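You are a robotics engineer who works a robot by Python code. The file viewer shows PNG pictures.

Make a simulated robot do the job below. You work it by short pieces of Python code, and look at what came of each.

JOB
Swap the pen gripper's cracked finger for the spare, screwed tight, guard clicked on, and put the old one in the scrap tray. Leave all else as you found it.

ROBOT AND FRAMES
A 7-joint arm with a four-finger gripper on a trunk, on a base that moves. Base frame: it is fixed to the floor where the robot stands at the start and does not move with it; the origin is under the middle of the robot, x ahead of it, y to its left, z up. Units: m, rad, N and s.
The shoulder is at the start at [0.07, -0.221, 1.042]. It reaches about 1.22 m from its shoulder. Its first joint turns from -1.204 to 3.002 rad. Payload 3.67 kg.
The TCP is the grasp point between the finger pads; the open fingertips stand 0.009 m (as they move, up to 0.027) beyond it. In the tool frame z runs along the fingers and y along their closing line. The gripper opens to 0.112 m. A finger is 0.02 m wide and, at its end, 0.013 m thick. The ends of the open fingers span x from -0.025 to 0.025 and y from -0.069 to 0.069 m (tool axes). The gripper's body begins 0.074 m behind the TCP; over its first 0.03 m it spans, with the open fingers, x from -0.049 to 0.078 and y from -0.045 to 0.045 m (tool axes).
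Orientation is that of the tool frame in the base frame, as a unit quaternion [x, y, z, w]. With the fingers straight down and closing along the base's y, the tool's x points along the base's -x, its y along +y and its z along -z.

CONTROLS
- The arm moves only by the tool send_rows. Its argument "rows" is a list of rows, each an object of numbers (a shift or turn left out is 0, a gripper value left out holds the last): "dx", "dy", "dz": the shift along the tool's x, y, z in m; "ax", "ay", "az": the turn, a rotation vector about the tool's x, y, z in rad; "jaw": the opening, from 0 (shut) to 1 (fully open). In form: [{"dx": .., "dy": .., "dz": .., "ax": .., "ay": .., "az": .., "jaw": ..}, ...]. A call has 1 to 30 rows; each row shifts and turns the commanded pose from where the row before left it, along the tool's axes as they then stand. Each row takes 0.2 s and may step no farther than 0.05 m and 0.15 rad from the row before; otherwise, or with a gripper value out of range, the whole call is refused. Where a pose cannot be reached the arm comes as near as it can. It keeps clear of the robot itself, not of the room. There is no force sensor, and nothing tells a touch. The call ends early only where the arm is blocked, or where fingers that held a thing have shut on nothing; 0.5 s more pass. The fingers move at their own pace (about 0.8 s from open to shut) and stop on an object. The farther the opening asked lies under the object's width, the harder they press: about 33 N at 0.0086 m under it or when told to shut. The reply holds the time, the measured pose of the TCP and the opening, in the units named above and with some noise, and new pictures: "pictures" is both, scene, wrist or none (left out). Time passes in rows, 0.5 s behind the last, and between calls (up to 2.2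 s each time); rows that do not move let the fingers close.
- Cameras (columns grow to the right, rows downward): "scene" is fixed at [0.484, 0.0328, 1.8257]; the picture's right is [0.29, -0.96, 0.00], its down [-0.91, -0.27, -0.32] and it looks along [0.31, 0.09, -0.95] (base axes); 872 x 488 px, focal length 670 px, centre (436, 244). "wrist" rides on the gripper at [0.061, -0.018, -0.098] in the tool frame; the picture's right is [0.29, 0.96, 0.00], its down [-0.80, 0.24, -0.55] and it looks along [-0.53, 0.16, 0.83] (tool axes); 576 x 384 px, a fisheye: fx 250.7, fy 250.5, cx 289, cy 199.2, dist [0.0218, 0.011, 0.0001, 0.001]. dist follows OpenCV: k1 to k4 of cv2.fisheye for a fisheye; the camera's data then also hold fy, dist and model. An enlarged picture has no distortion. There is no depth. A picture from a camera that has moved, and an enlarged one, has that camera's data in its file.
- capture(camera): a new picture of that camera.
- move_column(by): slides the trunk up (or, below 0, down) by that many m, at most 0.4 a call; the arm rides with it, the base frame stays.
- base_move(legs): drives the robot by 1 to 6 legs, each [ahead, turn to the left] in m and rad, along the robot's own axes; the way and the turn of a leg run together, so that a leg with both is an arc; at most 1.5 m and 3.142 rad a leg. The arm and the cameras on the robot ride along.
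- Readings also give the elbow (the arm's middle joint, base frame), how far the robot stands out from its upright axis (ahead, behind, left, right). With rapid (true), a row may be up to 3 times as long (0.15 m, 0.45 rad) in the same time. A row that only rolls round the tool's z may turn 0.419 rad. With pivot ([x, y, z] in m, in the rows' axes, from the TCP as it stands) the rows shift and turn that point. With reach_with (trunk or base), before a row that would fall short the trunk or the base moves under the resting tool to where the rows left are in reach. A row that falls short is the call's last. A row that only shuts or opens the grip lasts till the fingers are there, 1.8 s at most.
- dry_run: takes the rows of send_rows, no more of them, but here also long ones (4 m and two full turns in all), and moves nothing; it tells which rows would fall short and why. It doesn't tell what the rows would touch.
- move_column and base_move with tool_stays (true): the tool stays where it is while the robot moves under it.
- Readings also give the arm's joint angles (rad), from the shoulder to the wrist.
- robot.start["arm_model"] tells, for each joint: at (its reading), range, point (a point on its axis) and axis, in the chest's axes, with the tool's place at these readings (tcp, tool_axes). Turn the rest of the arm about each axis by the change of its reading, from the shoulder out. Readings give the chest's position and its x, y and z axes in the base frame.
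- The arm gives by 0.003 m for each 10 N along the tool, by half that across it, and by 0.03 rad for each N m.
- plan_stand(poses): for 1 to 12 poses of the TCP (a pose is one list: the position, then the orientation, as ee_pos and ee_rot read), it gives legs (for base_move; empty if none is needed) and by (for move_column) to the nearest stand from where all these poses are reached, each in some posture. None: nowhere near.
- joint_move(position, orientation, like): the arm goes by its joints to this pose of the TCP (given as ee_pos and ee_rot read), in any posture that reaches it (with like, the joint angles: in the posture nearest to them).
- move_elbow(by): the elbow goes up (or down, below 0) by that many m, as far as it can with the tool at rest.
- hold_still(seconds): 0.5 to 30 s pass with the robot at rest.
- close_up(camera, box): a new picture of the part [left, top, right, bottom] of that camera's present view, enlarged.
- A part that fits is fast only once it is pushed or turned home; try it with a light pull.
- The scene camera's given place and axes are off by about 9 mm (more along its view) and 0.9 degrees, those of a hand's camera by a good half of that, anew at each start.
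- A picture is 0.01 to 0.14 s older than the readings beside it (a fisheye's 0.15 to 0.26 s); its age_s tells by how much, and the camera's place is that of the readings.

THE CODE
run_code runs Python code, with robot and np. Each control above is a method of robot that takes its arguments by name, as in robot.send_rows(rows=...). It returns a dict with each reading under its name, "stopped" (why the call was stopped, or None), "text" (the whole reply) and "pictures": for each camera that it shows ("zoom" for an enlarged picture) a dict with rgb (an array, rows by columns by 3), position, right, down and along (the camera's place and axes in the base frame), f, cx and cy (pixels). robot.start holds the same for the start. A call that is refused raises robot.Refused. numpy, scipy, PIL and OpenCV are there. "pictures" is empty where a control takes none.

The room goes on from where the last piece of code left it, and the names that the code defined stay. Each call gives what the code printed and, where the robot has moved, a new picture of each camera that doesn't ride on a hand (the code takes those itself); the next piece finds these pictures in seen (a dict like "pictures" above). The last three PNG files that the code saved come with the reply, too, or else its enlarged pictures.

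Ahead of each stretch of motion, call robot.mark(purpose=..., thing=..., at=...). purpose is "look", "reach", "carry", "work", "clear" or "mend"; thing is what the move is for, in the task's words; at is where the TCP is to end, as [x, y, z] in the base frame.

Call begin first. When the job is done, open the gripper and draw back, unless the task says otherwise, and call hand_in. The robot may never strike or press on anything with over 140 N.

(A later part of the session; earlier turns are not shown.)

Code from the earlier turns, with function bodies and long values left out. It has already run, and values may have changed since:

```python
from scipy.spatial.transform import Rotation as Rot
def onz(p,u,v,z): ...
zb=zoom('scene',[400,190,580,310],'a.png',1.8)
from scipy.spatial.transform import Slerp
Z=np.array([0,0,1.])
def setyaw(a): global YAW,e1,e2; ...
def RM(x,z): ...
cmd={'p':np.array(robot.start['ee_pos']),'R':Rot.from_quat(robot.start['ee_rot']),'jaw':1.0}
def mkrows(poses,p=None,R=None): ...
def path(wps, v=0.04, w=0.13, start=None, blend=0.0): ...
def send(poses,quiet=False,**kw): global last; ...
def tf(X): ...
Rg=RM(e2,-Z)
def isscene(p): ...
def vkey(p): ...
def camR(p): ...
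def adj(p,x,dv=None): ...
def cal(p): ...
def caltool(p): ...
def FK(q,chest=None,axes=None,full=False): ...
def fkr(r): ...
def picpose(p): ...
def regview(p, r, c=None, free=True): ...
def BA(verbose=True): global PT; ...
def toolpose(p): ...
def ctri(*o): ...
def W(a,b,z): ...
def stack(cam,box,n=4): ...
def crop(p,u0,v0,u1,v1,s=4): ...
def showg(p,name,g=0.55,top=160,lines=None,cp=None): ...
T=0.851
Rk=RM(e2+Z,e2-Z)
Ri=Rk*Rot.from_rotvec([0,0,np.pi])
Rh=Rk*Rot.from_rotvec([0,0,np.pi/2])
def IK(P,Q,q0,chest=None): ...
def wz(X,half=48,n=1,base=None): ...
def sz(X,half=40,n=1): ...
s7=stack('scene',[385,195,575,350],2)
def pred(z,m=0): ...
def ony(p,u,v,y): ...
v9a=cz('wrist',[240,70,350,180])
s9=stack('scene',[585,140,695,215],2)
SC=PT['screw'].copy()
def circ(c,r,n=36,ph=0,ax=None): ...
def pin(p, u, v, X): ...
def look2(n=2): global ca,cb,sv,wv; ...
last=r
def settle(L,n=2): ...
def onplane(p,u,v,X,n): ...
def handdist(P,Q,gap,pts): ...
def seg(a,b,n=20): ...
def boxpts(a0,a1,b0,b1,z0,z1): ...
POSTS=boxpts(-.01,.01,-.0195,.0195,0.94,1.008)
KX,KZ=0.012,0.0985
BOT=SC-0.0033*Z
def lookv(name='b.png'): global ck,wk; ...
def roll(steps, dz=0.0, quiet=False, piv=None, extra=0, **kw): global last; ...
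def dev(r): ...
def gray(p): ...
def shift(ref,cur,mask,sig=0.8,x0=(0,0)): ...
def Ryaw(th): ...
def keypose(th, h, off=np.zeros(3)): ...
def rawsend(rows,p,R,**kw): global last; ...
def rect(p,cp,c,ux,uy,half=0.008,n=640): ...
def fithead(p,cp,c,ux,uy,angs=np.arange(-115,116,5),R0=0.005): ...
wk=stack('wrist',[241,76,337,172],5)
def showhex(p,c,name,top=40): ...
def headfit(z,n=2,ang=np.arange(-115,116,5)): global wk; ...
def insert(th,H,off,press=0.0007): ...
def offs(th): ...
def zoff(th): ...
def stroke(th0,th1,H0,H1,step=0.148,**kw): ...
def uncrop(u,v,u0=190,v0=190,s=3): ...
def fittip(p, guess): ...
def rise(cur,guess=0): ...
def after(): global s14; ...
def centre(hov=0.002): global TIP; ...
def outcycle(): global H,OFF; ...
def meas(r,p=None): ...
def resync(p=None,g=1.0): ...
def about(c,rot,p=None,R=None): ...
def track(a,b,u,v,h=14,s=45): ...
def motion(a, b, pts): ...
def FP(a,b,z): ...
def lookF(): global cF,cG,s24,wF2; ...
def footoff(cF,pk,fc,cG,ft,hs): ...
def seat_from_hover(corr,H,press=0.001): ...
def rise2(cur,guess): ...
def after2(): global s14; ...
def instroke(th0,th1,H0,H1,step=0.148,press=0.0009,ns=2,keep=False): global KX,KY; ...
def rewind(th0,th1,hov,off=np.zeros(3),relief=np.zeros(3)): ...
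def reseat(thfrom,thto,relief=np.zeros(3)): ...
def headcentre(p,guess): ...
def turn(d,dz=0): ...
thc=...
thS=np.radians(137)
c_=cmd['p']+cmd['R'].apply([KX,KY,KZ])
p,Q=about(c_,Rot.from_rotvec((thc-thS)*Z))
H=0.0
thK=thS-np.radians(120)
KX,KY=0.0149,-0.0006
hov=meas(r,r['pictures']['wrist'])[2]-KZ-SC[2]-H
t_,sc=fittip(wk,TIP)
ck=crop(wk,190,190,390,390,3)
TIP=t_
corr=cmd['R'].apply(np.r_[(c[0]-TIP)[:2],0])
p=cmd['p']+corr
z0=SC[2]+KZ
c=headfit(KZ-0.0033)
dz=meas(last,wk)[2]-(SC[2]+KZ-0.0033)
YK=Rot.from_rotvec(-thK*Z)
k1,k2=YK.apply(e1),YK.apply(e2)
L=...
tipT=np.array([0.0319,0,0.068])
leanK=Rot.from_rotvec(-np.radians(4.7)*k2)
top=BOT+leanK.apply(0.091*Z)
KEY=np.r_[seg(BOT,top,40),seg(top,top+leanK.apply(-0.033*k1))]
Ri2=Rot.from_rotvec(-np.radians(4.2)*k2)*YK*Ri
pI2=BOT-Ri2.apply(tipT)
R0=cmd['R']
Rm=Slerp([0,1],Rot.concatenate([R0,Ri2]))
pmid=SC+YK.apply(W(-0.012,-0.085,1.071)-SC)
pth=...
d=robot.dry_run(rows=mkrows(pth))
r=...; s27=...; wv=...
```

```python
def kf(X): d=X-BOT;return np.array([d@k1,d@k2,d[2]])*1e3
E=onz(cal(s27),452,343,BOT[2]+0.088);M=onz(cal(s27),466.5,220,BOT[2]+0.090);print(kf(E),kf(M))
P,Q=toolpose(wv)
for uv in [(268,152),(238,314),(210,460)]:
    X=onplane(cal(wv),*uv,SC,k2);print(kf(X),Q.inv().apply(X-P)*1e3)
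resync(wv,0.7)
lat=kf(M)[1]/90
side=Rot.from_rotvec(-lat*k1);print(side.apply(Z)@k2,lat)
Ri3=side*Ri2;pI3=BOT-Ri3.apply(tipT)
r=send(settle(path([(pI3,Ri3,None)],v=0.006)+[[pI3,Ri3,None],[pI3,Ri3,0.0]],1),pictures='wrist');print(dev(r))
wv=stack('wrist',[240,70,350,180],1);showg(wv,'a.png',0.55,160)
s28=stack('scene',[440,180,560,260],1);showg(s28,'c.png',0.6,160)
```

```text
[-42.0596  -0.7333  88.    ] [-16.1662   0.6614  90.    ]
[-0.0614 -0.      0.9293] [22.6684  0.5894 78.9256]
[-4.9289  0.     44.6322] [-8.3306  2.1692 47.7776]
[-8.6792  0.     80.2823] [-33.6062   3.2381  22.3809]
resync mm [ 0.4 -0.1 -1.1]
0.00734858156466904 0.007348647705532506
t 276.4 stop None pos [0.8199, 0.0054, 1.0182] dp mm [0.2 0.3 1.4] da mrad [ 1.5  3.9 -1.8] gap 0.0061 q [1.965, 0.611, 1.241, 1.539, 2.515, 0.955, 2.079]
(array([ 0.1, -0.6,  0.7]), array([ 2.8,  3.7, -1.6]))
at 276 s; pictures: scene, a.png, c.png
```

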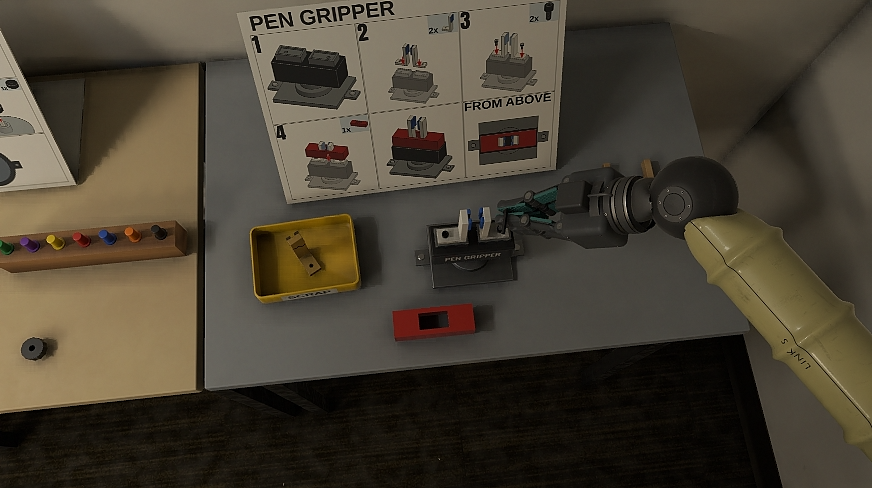

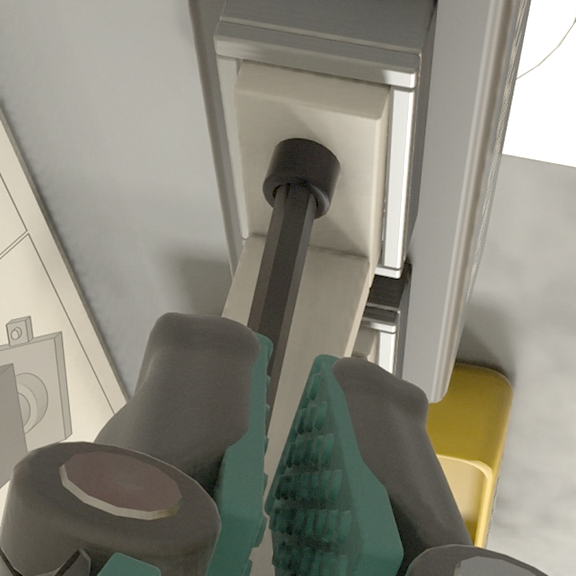

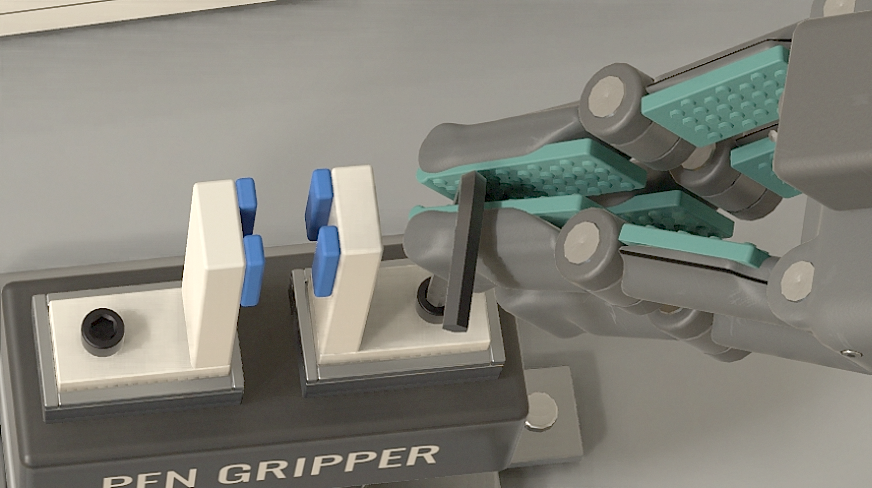

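```python
pKr=W(0.0703,-0.2022,0.8694)-Rk.apply(tipT)
robot.mark(purpose='carry',thing='hex key',at=pKr.tolist())
p1,Q1=about(BOT+0.001*Z,Rot.from_rotvec(np.radians(1.5)*k2));p2,Q2=about(BOT+0.001*Z,Rot.from_rotvec(np.radians(3.0)*k2))
L=[[p1,Q1,None],[p2+0.001*Z,Q2,None],[p2+0.004*Z,Q2,None],[p2+0.009*Z,Q2,None],[p2+0.016*Z-0.003*e2,Q2,None]]
L+=path([(W(0.035,-0.185,1.02),Rh,None),(pKr+0.045*Z,Rk,None),(pKr+0.02*Z,Rk,None),(pKr+0.008*Z,Rk,None,0.012)],w=0.145,start=L[-1])
print(len(L),[round(float(np.linalg.norm(POSTS-(p+Q.apply(tipT)),axis=1).min())*1e3) for p,Q,_ in L])
r=send(L[:5]);
if r['finger_gap']>0.005 and not r['stopped']:
    r=send(settle(L[5:]),pictures='wrist');regview(r['pictures']['wrist'],r,cmd);print(dev(r))
    wv=stack('wrist',[240,70,350,180],2);showg(wv,'a.png',0.7,200)
    s29=stack('scene',[585,140,695,215],2);showg(s29,'c.png',0.7,160)
```

```text
31 [18, 19, 18, 18, 21, 31, 39, 49, 58, 67, 76, 85, 93, 101, 109, 116, 123, 130, 136, 141, 147, 152, 157, 162, 167, 173, 179, 186, 194, 199, 202]
t 277.8 stop None pos [0.8251, 0.0027, 1.0345] dp mm [ 0.6 -0.   1.5] da mrad [-2.2  1.3  3.2] gap 0.0061 q [1.974, 0.593, 1.248, 1.491, 2.55, 1.025, 2.091]
t 283.9 stop None pos [0.9773, -0.1597, 0.905] dp mm [-0.4 -0.6  2.1] da mrad [ 4.9  0.9 -2.2] gap 0.0061 q [1.527, 0.391, 1.778, 0.651, 2.183, 1.731, -1.616]
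(array([-0.8, -1.2,  0.7]), array([ 1.9, -0.6, -2.7]))
at 284 s; pictures: scene, a.png, c.png
```

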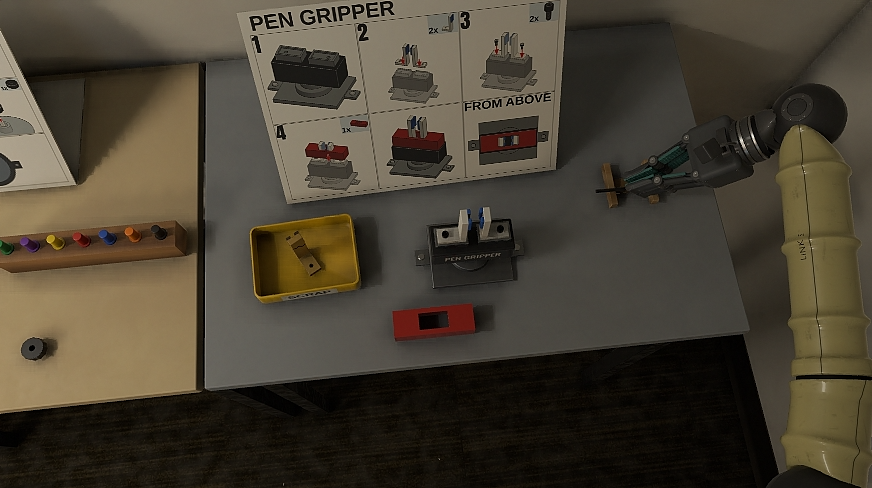

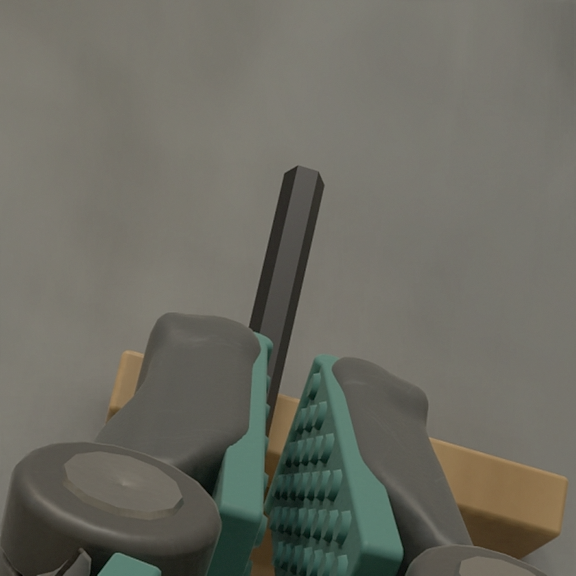

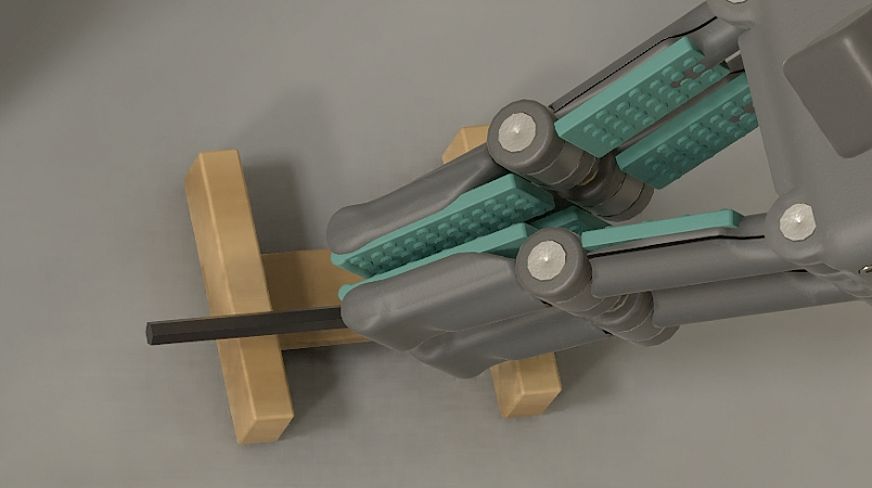

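```python
K,e=ctri((wv,304,178),(s29,150,334));K0=onz(cal(s9),145,347,0.8694);print(tf(K)*1e3,e,tf(K0)*1e3,tf(ctri((v9a,296,201),(s9,145,347))[0])*1e3)
P,Q=toolpose(wv);tn=Q.inv().apply(K-P);t0=np.array([0.0316,0,0.0695]);dt=Rk.apply(tn-t0);print(tn,dt@e1,dt@e2,dt[2])
resync(wv,0.8)
up=float(np.clip(dt[2],0,0.003));al=float(np.clip(dt@e2,0,0.003))
g=pKr+Rk.apply([-0.017,0,0.019])
p,Q=about(g,Rot.from_rotvec(-up/0.069*0.7*e1),pKr,Rk);p=p-al*e2-0.3*up*Z
r=send(settle(path([(p,Q,None)],v=0.003),2),pictures='wrist');print(dev(r))
wv=stack('wrist',[240,70,350,180],1);showg(wv,'a.png',0.7,200)
s30=stack('scene',[585,140,695,215],1);showg(s30,'c.png',0.7,160)
```

```text
[  69.469  -199.9219   28.7236] [0.0002 0.0002] [  70.3031 -201.4356   18.4   ] [  70.4039 -201.9433   17.014 ]
[ 0.0347 -0.0005  0.0688] -0.0005141524936235259 0.0016786889778920438 0.0026736029300673523
resync mm [-0.6 -0.8  1. ]
t 285.1 stop None pos [0.9779, -0.1601, 0.8956] dp mm [-0.2 -0.1  1.4] da mrad [ 2.2  3.9 -1.2] gap 0.0061 q [1.525, 0.391, 1.766, 0.656, 2.164, 1.723, -1.62]
(array([-0.6, -1.5,  0.4]), array([ 0.2,  2.6, -1.5]))
at 285 s; pictures: scene, a.png, c.png
```

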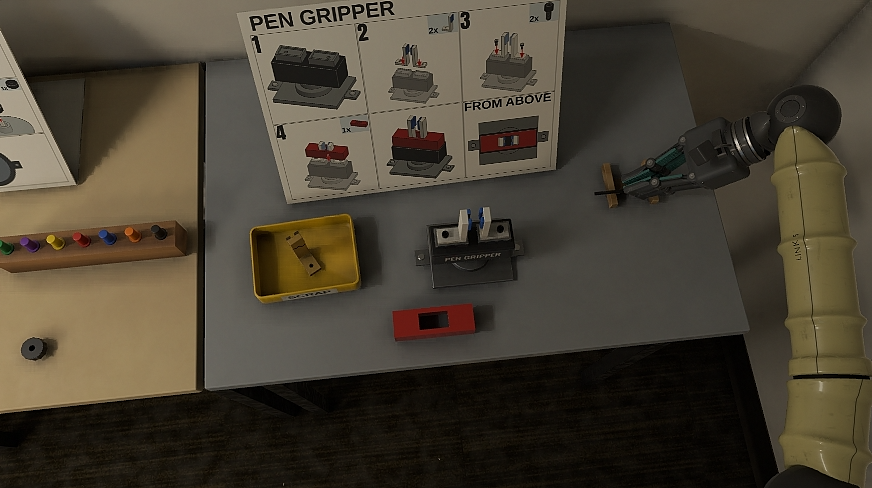

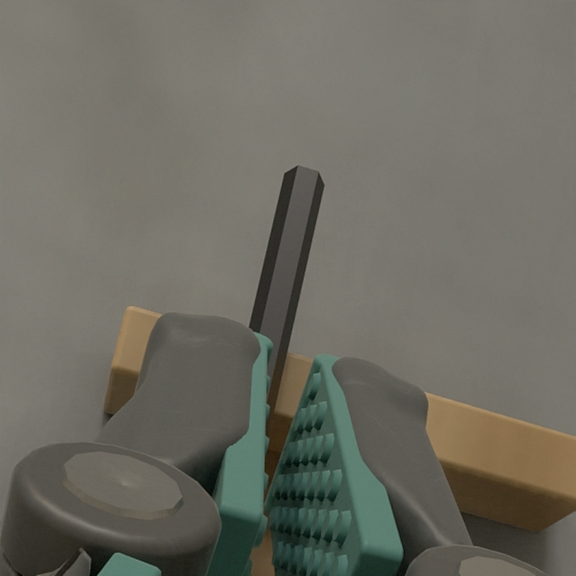

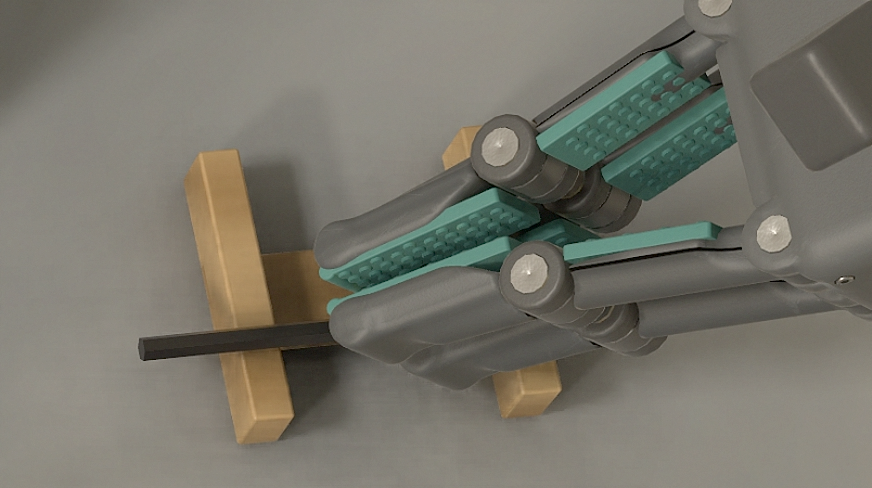

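```python
p,Q=cmd['p'].copy(),cmd['R']
robot.mark(purpose='clear',thing='hex key',at=(p+0.04*Z).tolist())
r=send([[p,Q,0.2]]+path([(p+0.016*Z,Q,None,0.008),(p+0.04*Z,Q,None)]))
G=np.array([onz(cal(s7),u,v,T+0.0295) for u,v in[(160,366),(411,341),(420,421),(166,446)]]);Gc=G.mean(0);gl=(G[0]+G[3]-G[1]-G[2]);gl/=np.linalg.norm(gl);print(tf(Gc),np.degrees(np.arcsin(gl@e1)))
Rg2=RM(gl,-Z);pG2=np.r_[Gc[:2],T+0.0335]
robot.mark(purpose='reach',thing='guard',at=pG2.tolist())
sl=Slerp([0,1],Rot.concatenate([Q,Rg2]))
pth=path([(W(0.0,-0.2,0.99),sl(0.5),0.55),(W(-0.085,-0.09,1.005),sl(0.9),None),(W(-0.108,0.01,0.98),Rg2,None),(pG2+0.06*Z-0.003*e1-0.01*e2,Rg2,None),(pG2+0.03*Z,Rg2,None,0.02)],v=0.045)
BODY=boxpts(-.022,.022,-.06,.06,0.885,0.945)
print([round(float(handdist(p,Q,0.062,np.r_[POSTS,BODY]))*1e3,1) for p,Q,_ in pth])
r=send(settle(pth),pictures='wrist');regview(r['pictures']['wrist'],r,cmd);print(dev(r))
wv=stack('wrist',[215,35,385,255],1);showg(wv,'a.png',0.7,220,lines=[np.r_[G,G[:1]]])
s31=stack('scene',[585,140,695,215],1);showg(s31,'b.png',0.7,160)
s32=stack('scene',[420,195,540,275],3);showg(s32,'c.png',0.6,160)
```

```text
t 286.6 stop None pos [0.9779, -0.1596, 0.9341] dp mm [-0.2  0.4 -0.1] da mrad [ 0.8  1.8 -0.6] gap 0.0222 q [1.564, 0.387, 1.772, 0.651, 2.175, 1.752, -1.592]
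[-0.1015  0.064   0.0295] 0.1561131941154553
[153.1, 130.5, 111.0, 86.2, 63.2, 44.0, 39.4, 32.4, 37.0, 41.7, 39.2, 32.9, 28.0, 26.5]
t 289.9 stop None pos [0.6878, 0.0856, 0.914] dp mm [-1.3  0.4 -0.5] da mrad [-2.8  6.7  0.4] gap 0.062 q [1.766, 0.372, 1.513, 1.745, 1.759, 1.555, -0.595]
(array([ 1.2, -0.1, -1.1]), array([-0.2,  7.2, -3.6]))
at 290 s; pictures: scene, a.png, b.png, c.png
```

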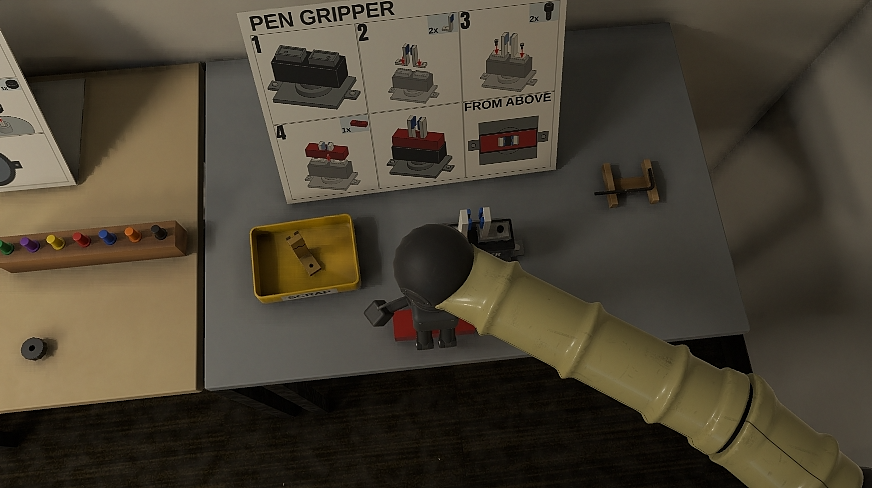

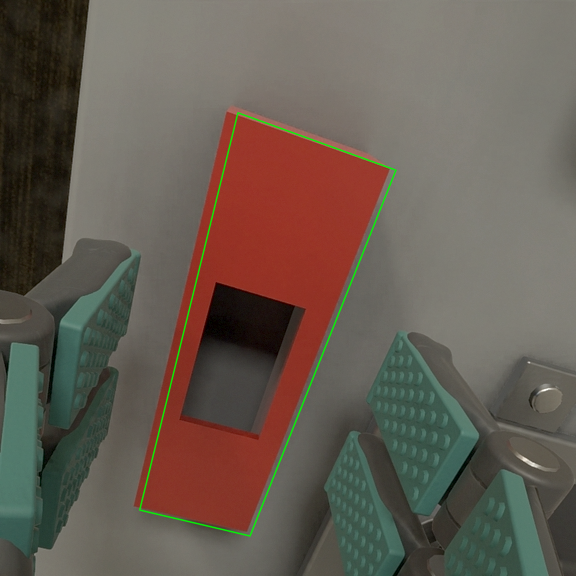

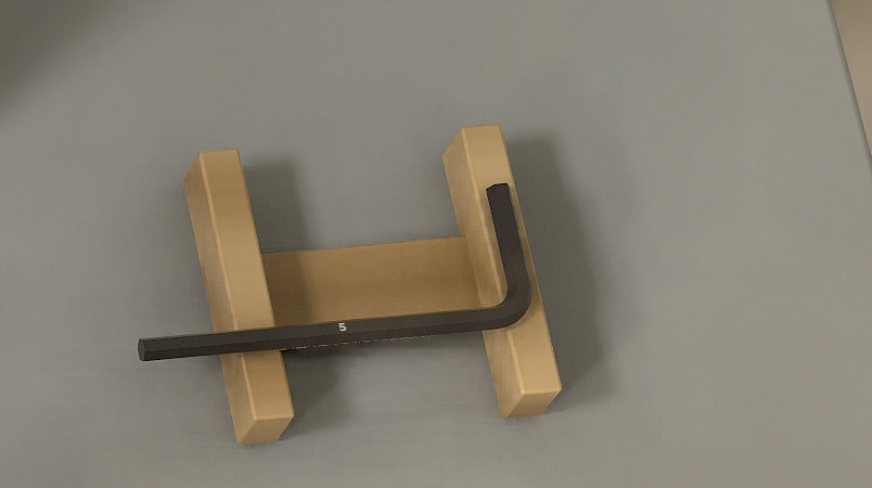

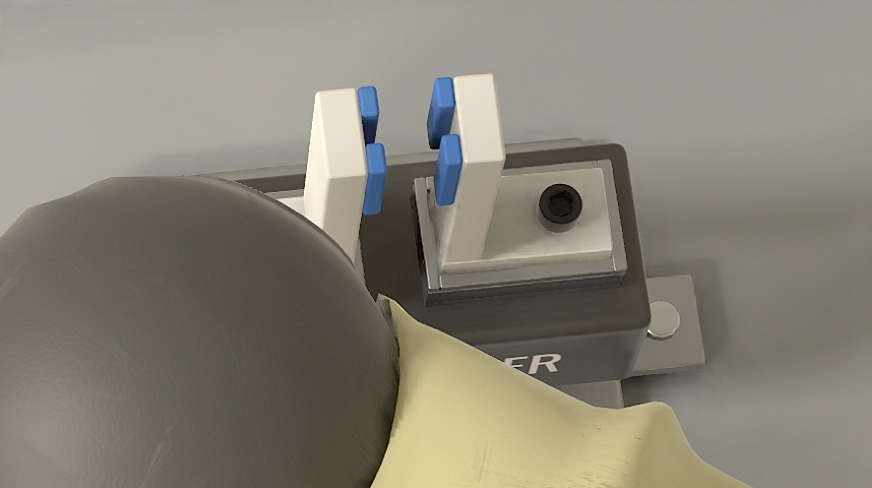

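```python
P,Q=toolpose(wv);G2=np.array([onz(cal(wv),u,v,T+0.0295) for u,v in[(225,112),(390,169),(247,533),(135,507)]]);print(tf(G2.mean(0)),Q.inv().apply(G2-P)*1e3)
resync(wv,0.7);cmd['R']=Rot.from_rotvec([-0.001,0.005,-0.001])*cmd['R']
pG2=np.r_[G2.mean(0)[:2],T+0.0335]
r=send(path([(pG2,Rg2,0.48)],v=0.011)+[[pG2,Rg2,None],[pG2,Rg2,0.0],[pG2,Rg2,None]]);print(dev(r))
wG0=stack('wrist',[205,110,375,280],1);zG=meas(r,wG0)[2]-(T+0.0295);print(zG);showg(wG0,'a.png',0.7,220)
if 0.036<r['finger_gap']<0.040:
    GC=np.mean([PT[n] for n in('gFL','gBL','gFR','gBR')],0);pGf=GC+zG*Z;print(pGf)
    robot.mark(purpose='carry',thing='guard',at=pGf.tolist())
    r=send(settle(path([(pG2+0.015*Z,Rg2,None,0.008),(W(-0.10,0.062,0.97),Rg,None),(W(-0.08,0.048,1.035),Rg,None),(W(-0.035,0.02,1.062),Rg,None),(pGf+0.1*Z-0.004*e1,Rg,None,0.025),(pGf+0.088*Z,Rg,None,0.006)])),pictures='wrist');regview(r['pictures']['wrist'],r,cmd);print(dev(r))
    wG1=stack('wrist',[205,110,375,280],2);showg(wG1,'b.png',0.7,220)
    wG2=stack('wrist',[255,10,395,130],2);showg(wG2,'c.png',0.7,220)
```

```text
[-0.1031  0.0642  0.0295] [[ 55.8797 -20.6841  33.6495]
 [ 56.1109  16.9249  33.4369]
 [-56.1629  17.3601  33.3078]
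 [-55.9916 -19.6244  33.5173]]
resync mm [ 0.1  0.3 -0.8]
t 291.8 stop None pos [0.6877, 0.0852, 0.8853] dp mm [0.1 0.4 0.8] da mrad [ 5.  -3.3 -2.4] gap 0.0383 q [1.733, 0.379, 1.501, 1.765, 1.716, 1.529, -0.585]
(array([ 1.1, -0.9,  1.1]), array([ 3.7, -1.5, -1.6]))
0.005022366731292083
[0.8079 0.0655 0.9603]
t 294.9 stop None pos [0.8083, 0.0659, 1.051] dp mm [0.4 0.4 2.7] da mrad [ 0.6 -2.8  2.5] gap 0.0383 q [1.869, 0.293, 1.58, 1.361, 1.827, 1.717, -0.883]
(array([0.4, 0.2, 3.3]), array([ 1.9, -6.7,  4.4]))
at 295 s; pictures: scene, a.png, b.png, c.png
```

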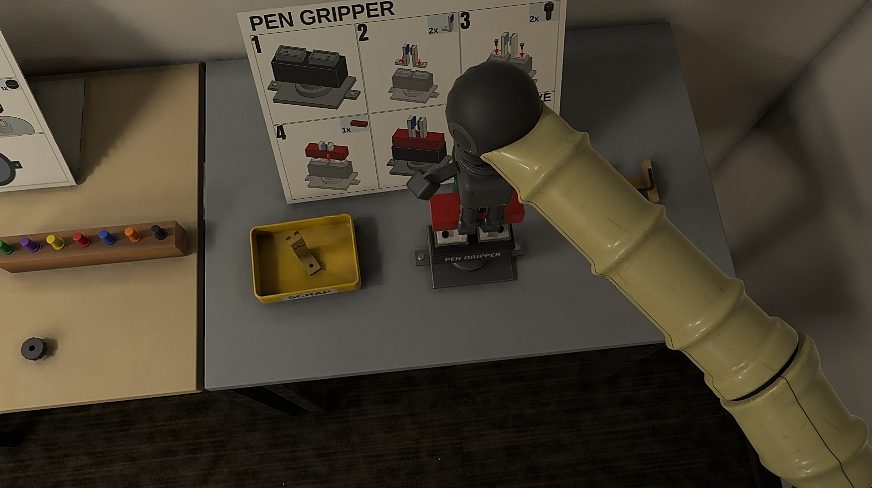

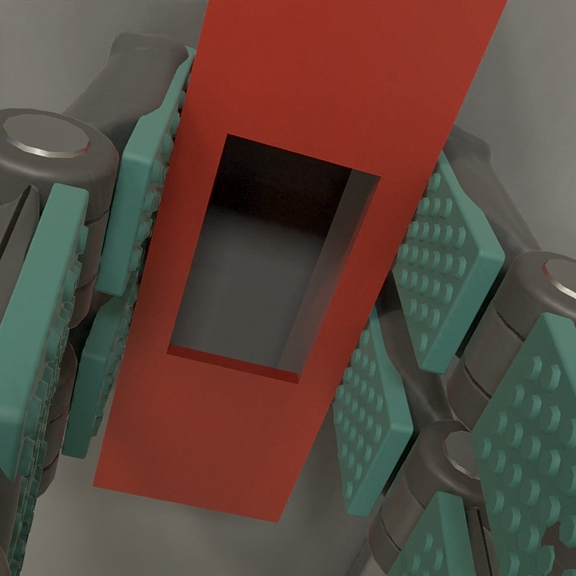

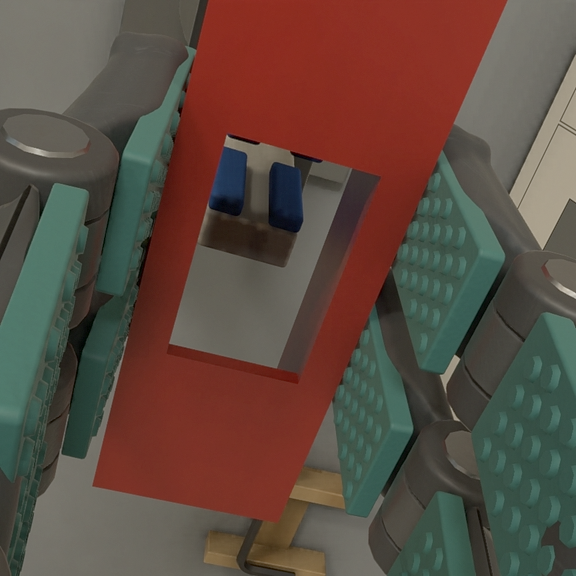

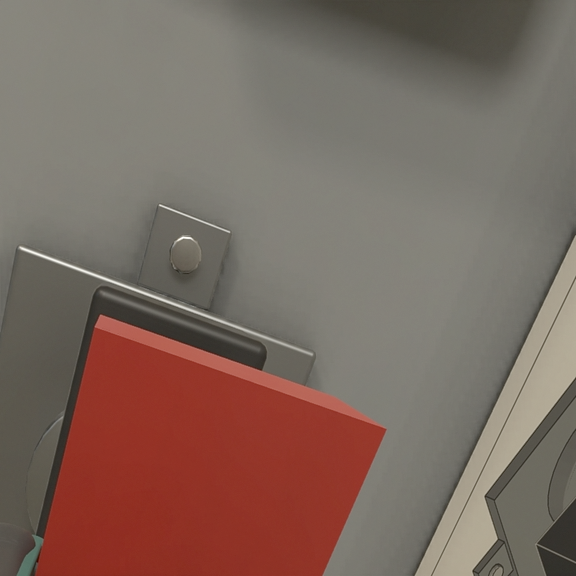

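```python
resync(wG1,0.7);cmd['R']=Rot.from_rotvec([0.001,-0.003,0.002])*cmd['R']
ct=caltool(wG1);WIN=np.array([onz(ct,u,v,zG) for u,v in[(227,133),(381,177),(298,383),(166,353)]]);print(WIN*1e3,WIN.mean(0)*1e3)
pGf=GC-Rg.apply(WIN.mean(0))
r=send(settle(path([(pGf+0.061*Z,Rg,None)],v=0.01)),pictures='wrist');regview(r['pictures']['wrist'],r,cmd);print(dev(r))
wG1=stack('wrist',[205,110,375,280],2);showg(wG1,'b.png',0.6,220)
s33=stack('scene',[400,190,580,310],2);showg(s33,'c.png',0.6,160)
```

```text
resync mm [-0.2  0.4  2.5]
[[ 21.4886 -12.0549   5.0224]
 [ 21.5068  11.4314   5.0224]
 [-19.3744  11.5266   5.0224]
 [-19.6091 -11.9925   5.0224]] [ 1.003  -0.2724  5.0224]
t 296.0 stop None pos [0.8078, 0.065, 1.0202] dp mm [-0.7  0.3 -1.1] da mrad [-0.6 -4.4 -2. ] gap 0.0383 q [1.843, 0.304, 1.56, 1.386, 1.81, 1.684, -0.867]
(array([ 1. , -1. , -0.4]), array([ 1.1, -5.1, -5.6]))
at 296 s; pictures: scene, b.png, c.png
```

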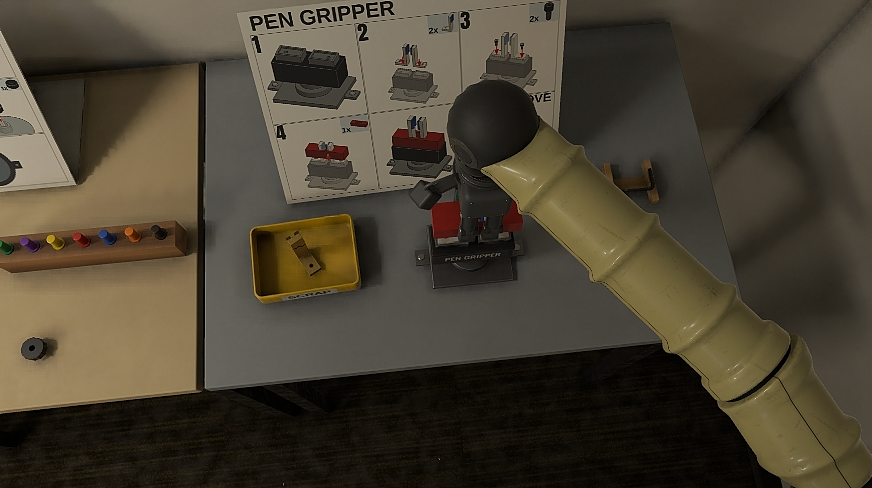

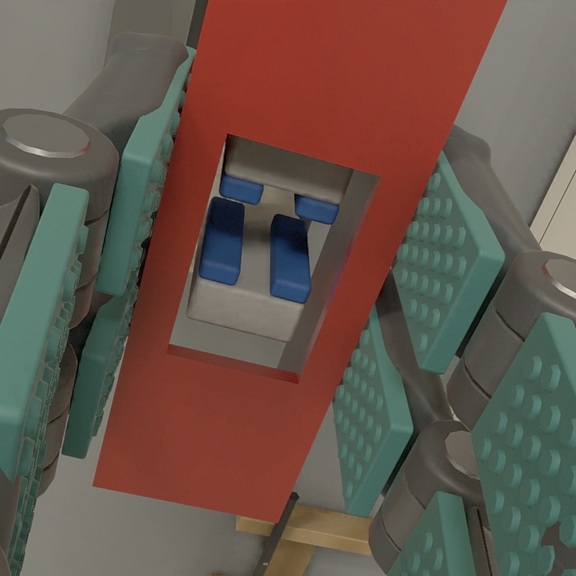

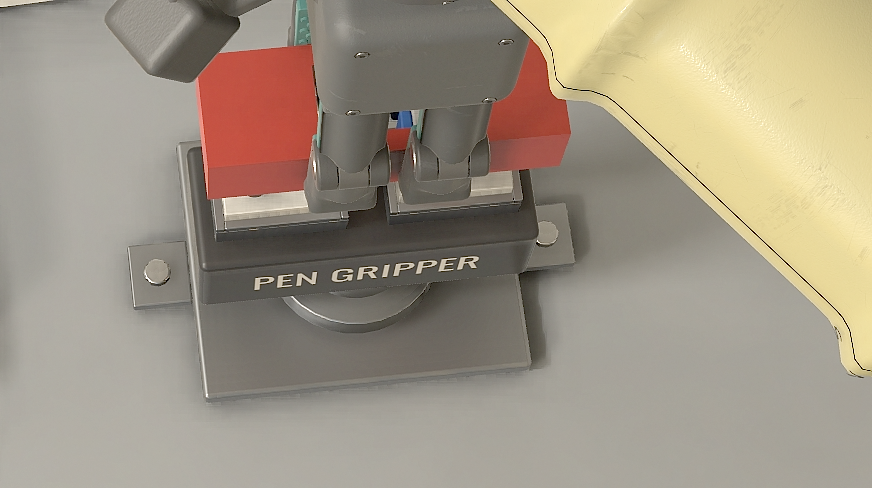

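```python
zm=meas(last,wG1)[2];ct=caltool(wG1)
for zp in (1.007,1.008):
    A=np.array([onz(ct,u,v,zm-zp) for u,v in[(186,317),(291,342),(224,173),(340,204)]]);print(((A-WIN.mean(0))*1e3).round(2))
h=zm-zG-GC[2];print(h)
for uv,n in [((207,166),'gFL'),((571,132),'gFR'),((209,198),'gFLb')]:print(n,((tf(onz(cal(s33),*uv,PT[n][2]+h))-tf(PT[n]))*1e3).round(2))
```

```text
[[-17.99  -9.66   8.03]
 [-17.85   9.83   8.03]
 [ 10.75 -10.18   8.03]
 [ 10.96   9.17   8.03]]
[[-17.29  -9.72   7.03]
 [-17.15   9.59   7.03]
 [ 11.2  -10.24   7.03]
 [ 11.41   8.95   7.03]]
0.05976006646905807
gFL [ 0.8  -0.5  59.76]
gFR [ 0.3  -0.98 59.76]
gFLb [ 0.8  -1.23 59.76]
at 296 s; pictures: none, as the robot has not moved
```

```python
p=cmd['p']+0.001*e2-0.0004*e1;Rq=Rot.from_rotvec([0,0.002,0.003])*Rg
def zz(h): return np.r_[p[:2],GC[2]+zG+h]
r=send(settle(path([(zz(0.0595),Rq,None),(zz(0.05),Rq,None,0.003),(zz(0.016),Rq,None,0.009)])),pictures='wrist');print(dev(r))
wG1=stack('wrist',[205,110,375,280],2);showg(wG1,'b.png',0.6,220)
s33=stack('scene',[400,190,580,310],2);showg(s33,'c.png',0.6,160)
```

```text
t 298.4 stop None pos [0.8066, 0.0666, 0.9761] dp mm [-1.2  1.2 -0.2] da mrad [-3.3  0.2 -2.2] gap 0.0383 q [1.796, 0.312, 1.546, 1.421, 1.777, 1.648, -0.855]
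(array([-1.1,  0.6,  0. ]), array([-1. , -0.6, -0.8]))
at 298 s; pictures: scene, b.png, c.png
```

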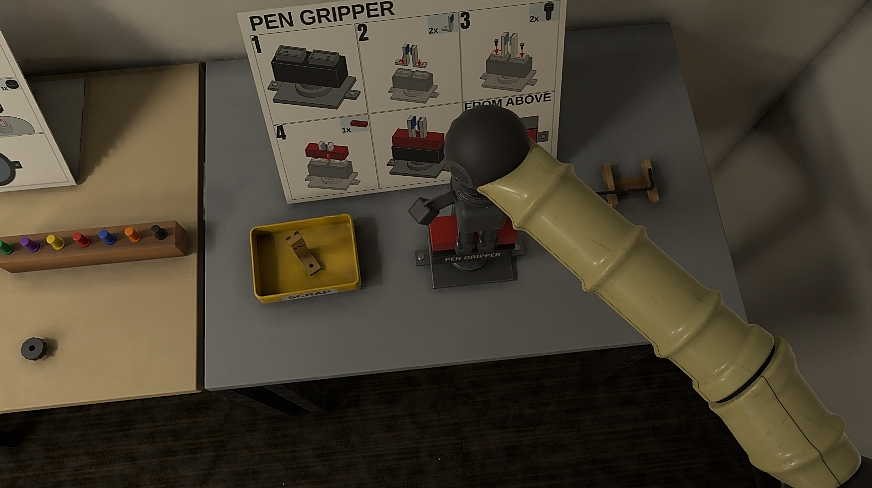

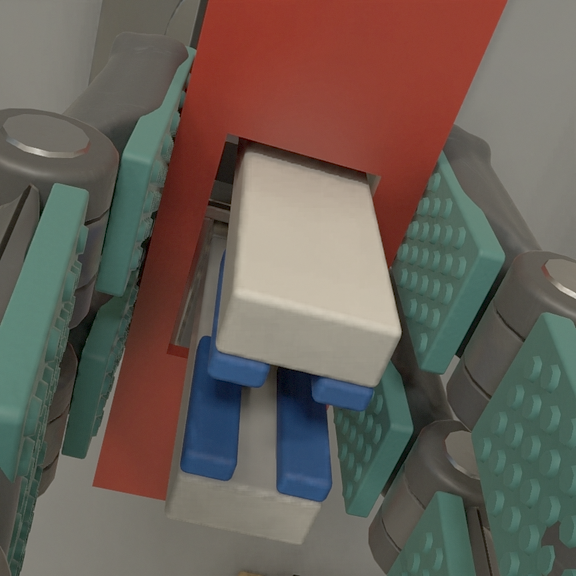

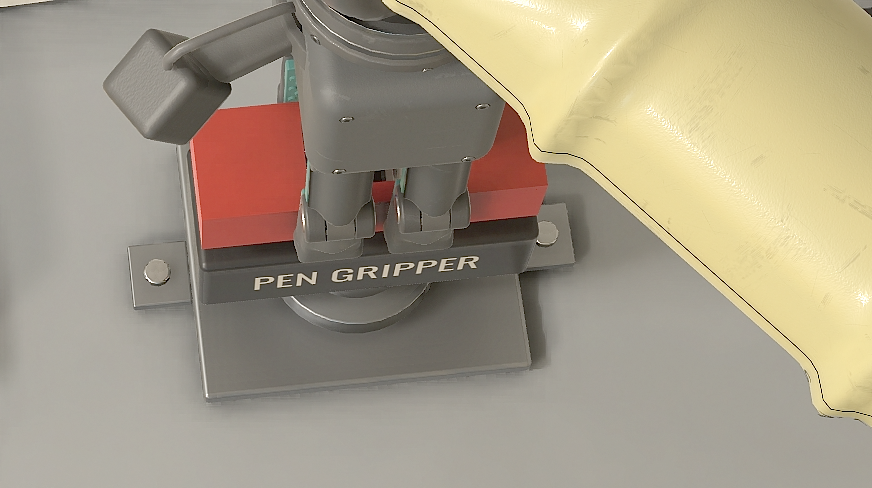

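```python
h=meas(last,wG1)[2]-zG-GC[2];print(h);D=[]
for uv,n in [((199,219),'gFL'),((547,184),'gFR'),((202,249),'gFLb')]:
    D.append(tf(onz(cal(s33),*uv,PT[n][2]+h))-tf(PT[n]));print(n,(D[-1]*1e3).round(2))
d=np.mean(D,0);p=cmd['p']-0.9*(d[0]*e1+d[1]*e2)
r=send(settle(path([(zz(0.0145),Rq,None),(zz(0.0),Rq,None,0.003)])),pictures='wrist');print(dev(r))
def lookG():
    global wG1,wG2,s33
    wG1=stack('wrist',[205,110,375,280],1)
    wG2=stack('wrist',[255,10,395,130],1);showg({'rgb':np.concatenate([wG1['rgb'],wG2['rgb']],1)},'b.png',0.6,220)
    s33=stack('scene',[400,190,580,310],3)
    showg({'rgb':np.concatenate([np.concatenate([crop(q,170,195,280,285,4)['rgb'],crop(q,470,165,580,255,4)['rgb']],1) for q in(s33,zb)],0)},'c.png',0.6,140)
lookG()
```

```text
0.01593784940178622
gFL [-1.26  1.98 15.94]
gFR [-1.01  1.18 15.94]
gFLb [-1.66  1.   15.94]
t 300.1 stop None pos [0.8061, 0.0656, 0.9606] dp mm [-3.3  0.9  0.3] da mrad [ 4.4 -2.5 -2.2] gap 0.0383 q [1.782, 0.316, 1.536, 1.428, 1.765, 1.627, -0.855]
(array([-1. ,  0.5,  0.8]), array([ 2.9, -3.8, -0.7]))
at 300 s; pictures: scene, b.png, c.png
```

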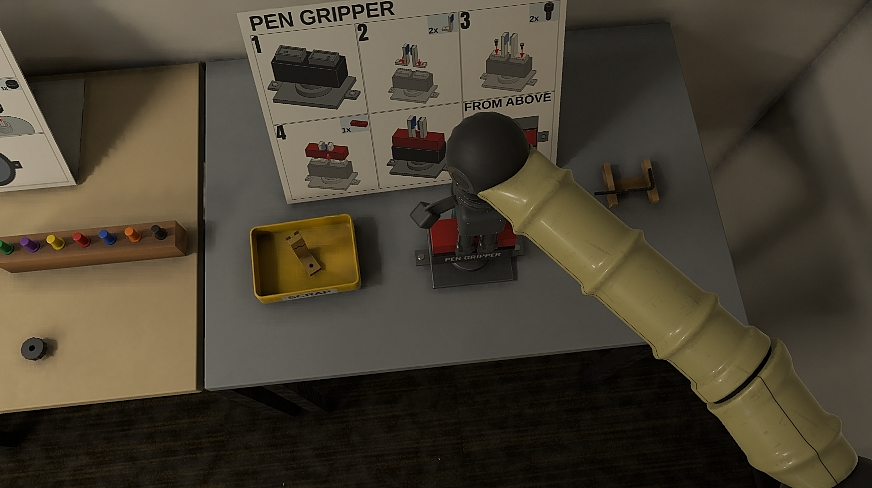

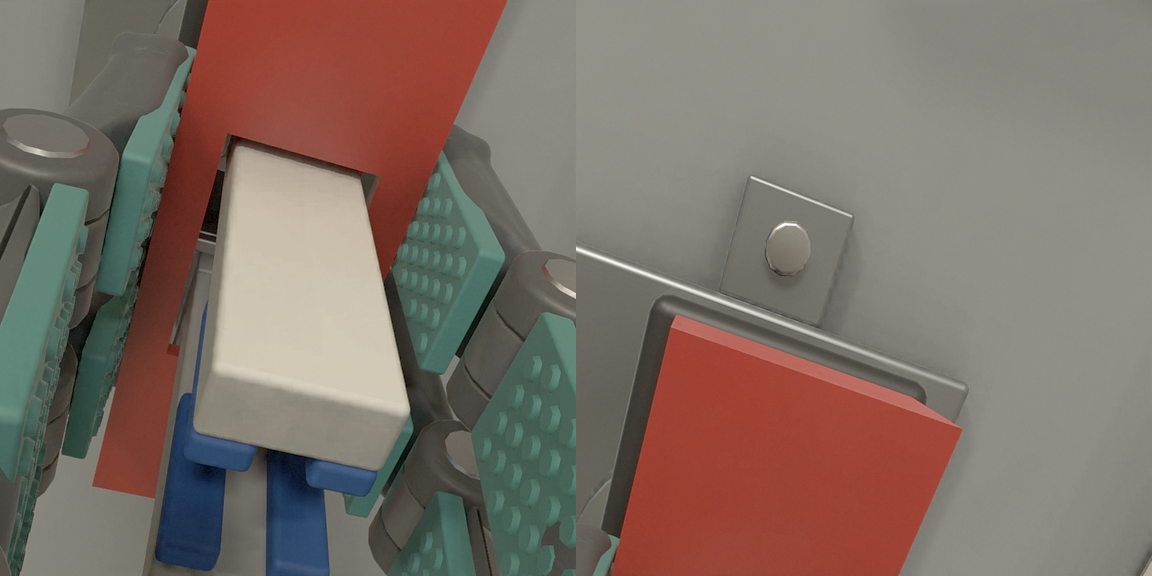

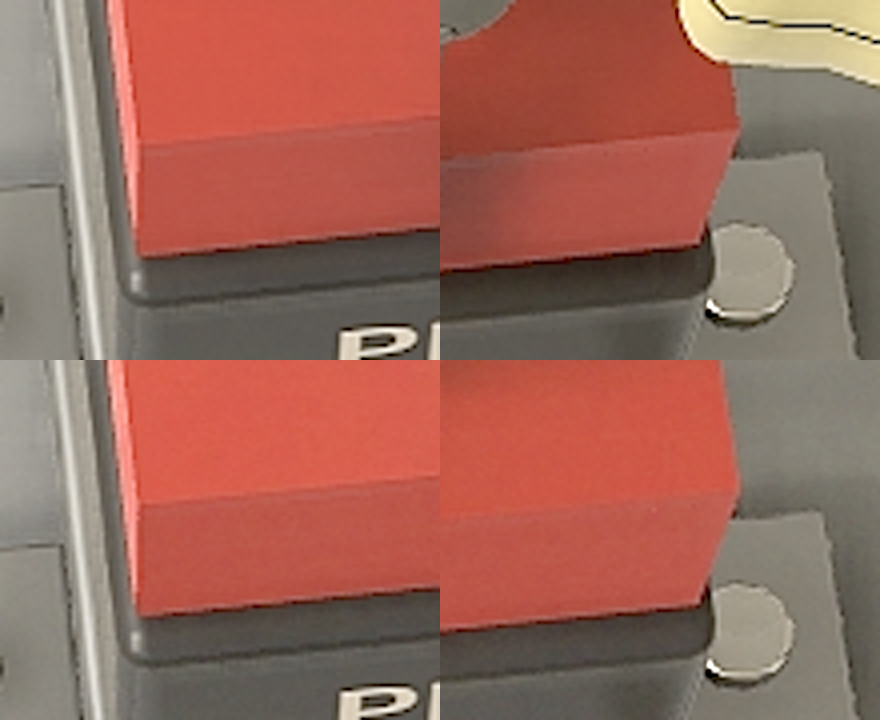

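```python
robot.mark(purpose='work',thing='guard',at=zz(0).tolist())
wRefG=wG2;wRefG1=wG1;sRefG=s33
r=send(settle(path([(zz(-0.007),Rq,None,0.002)]),2),pictures='wrist');print(dev(r))
lookG()
def gtrack():
    print('bolt',np.round(track(wRefG,wG2,212,250,30,12),2),'post',np.round(track(wRefG1,wG1,405,412,18,30),2),'guardcorner',np.round(track(wRefG,wG2,385,429,12,20),2),np.round(track(wRefG1,wG1,93,486,12,30),2),'scene',np.round(track(zb,s33,207,256,10,8),2),np.round(track(zb,s33,533,222,10,8),2))
gtrack()
```

```text
t 301.4 stop None pos [0.8061, 0.0656, 0.9606] dp mm [-3.3  0.9  7.3] da mrad [ 2.2 -5.9 -2.2] gap 0.0383 q [1.78, 0.316, 1.536, 1.426, 1.765, 1.627, -0.857]
(array([-1.5, -0.8,  6.3]), array([ 3.5, -2.8, -0.7]))
bolt [213.04 251.19   0.98] post [406.88 416.58   0.99] guardcorner [385.02 429.11   0.95] [ 92.94 485.97   1.  ] scene [207.06 255.99   0.98] [532.93 221.99   0.99]
at 301 s; pictures: scene, b.png, c.png
```

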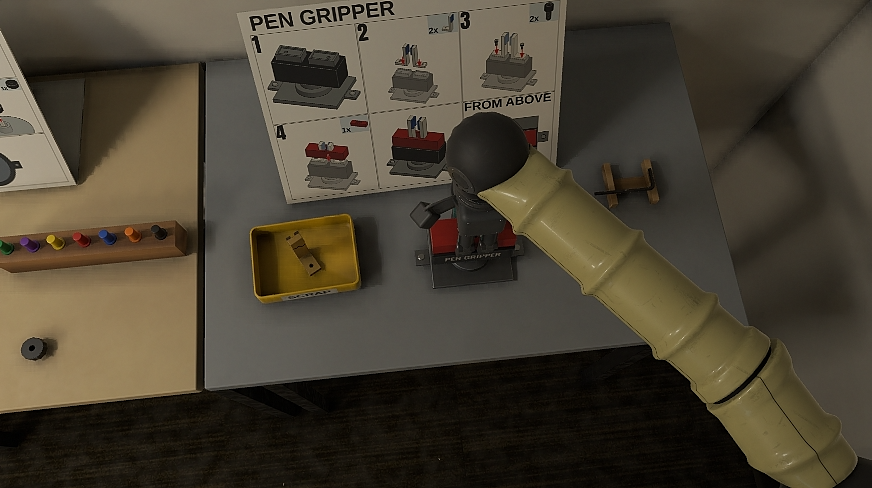

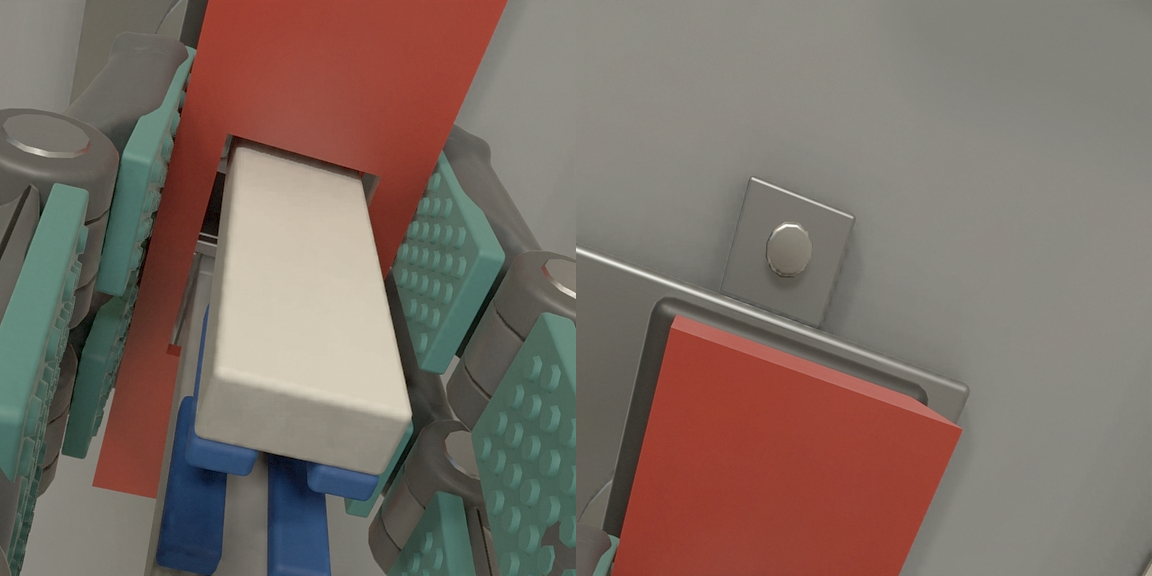

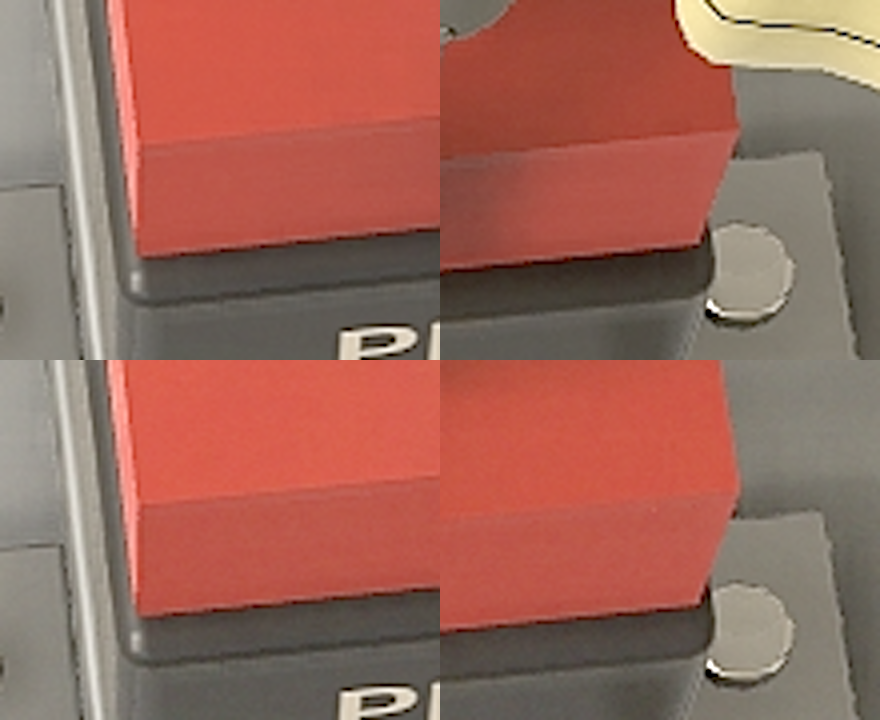

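```python
r=send(settle(path([(zz(0.0),Rq,None,0.0035),(zz(0.003),Rq,None,0.0015)]),2),pictures='wrist');print(dev(r))
lookG();gtrack()
```

```text
t 302.7 stop None pos [0.8062, 0.0656, 0.9606] dp mm [-3.2  0.9 -2.7] da mrad [ 4.4 -2.5 -2.2] gap 0.0383 q [1.784, 0.318, 1.534, 1.428, 1.768, 1.627, -0.855]
(array([-1.6, -0.1, -1.4]), array([ 2.7, -2.2, -2.8]))
bolt [213.35 251.46   0.95] post [406.18 415.41   0.99] guardcorner [384.91 429.21   0.92] [ 92.86 485.94   0.99] scene [207.05 256.     0.99] [532.93 221.98   0.99]
at 303 s; pictures: scene, b.png, c.png
```

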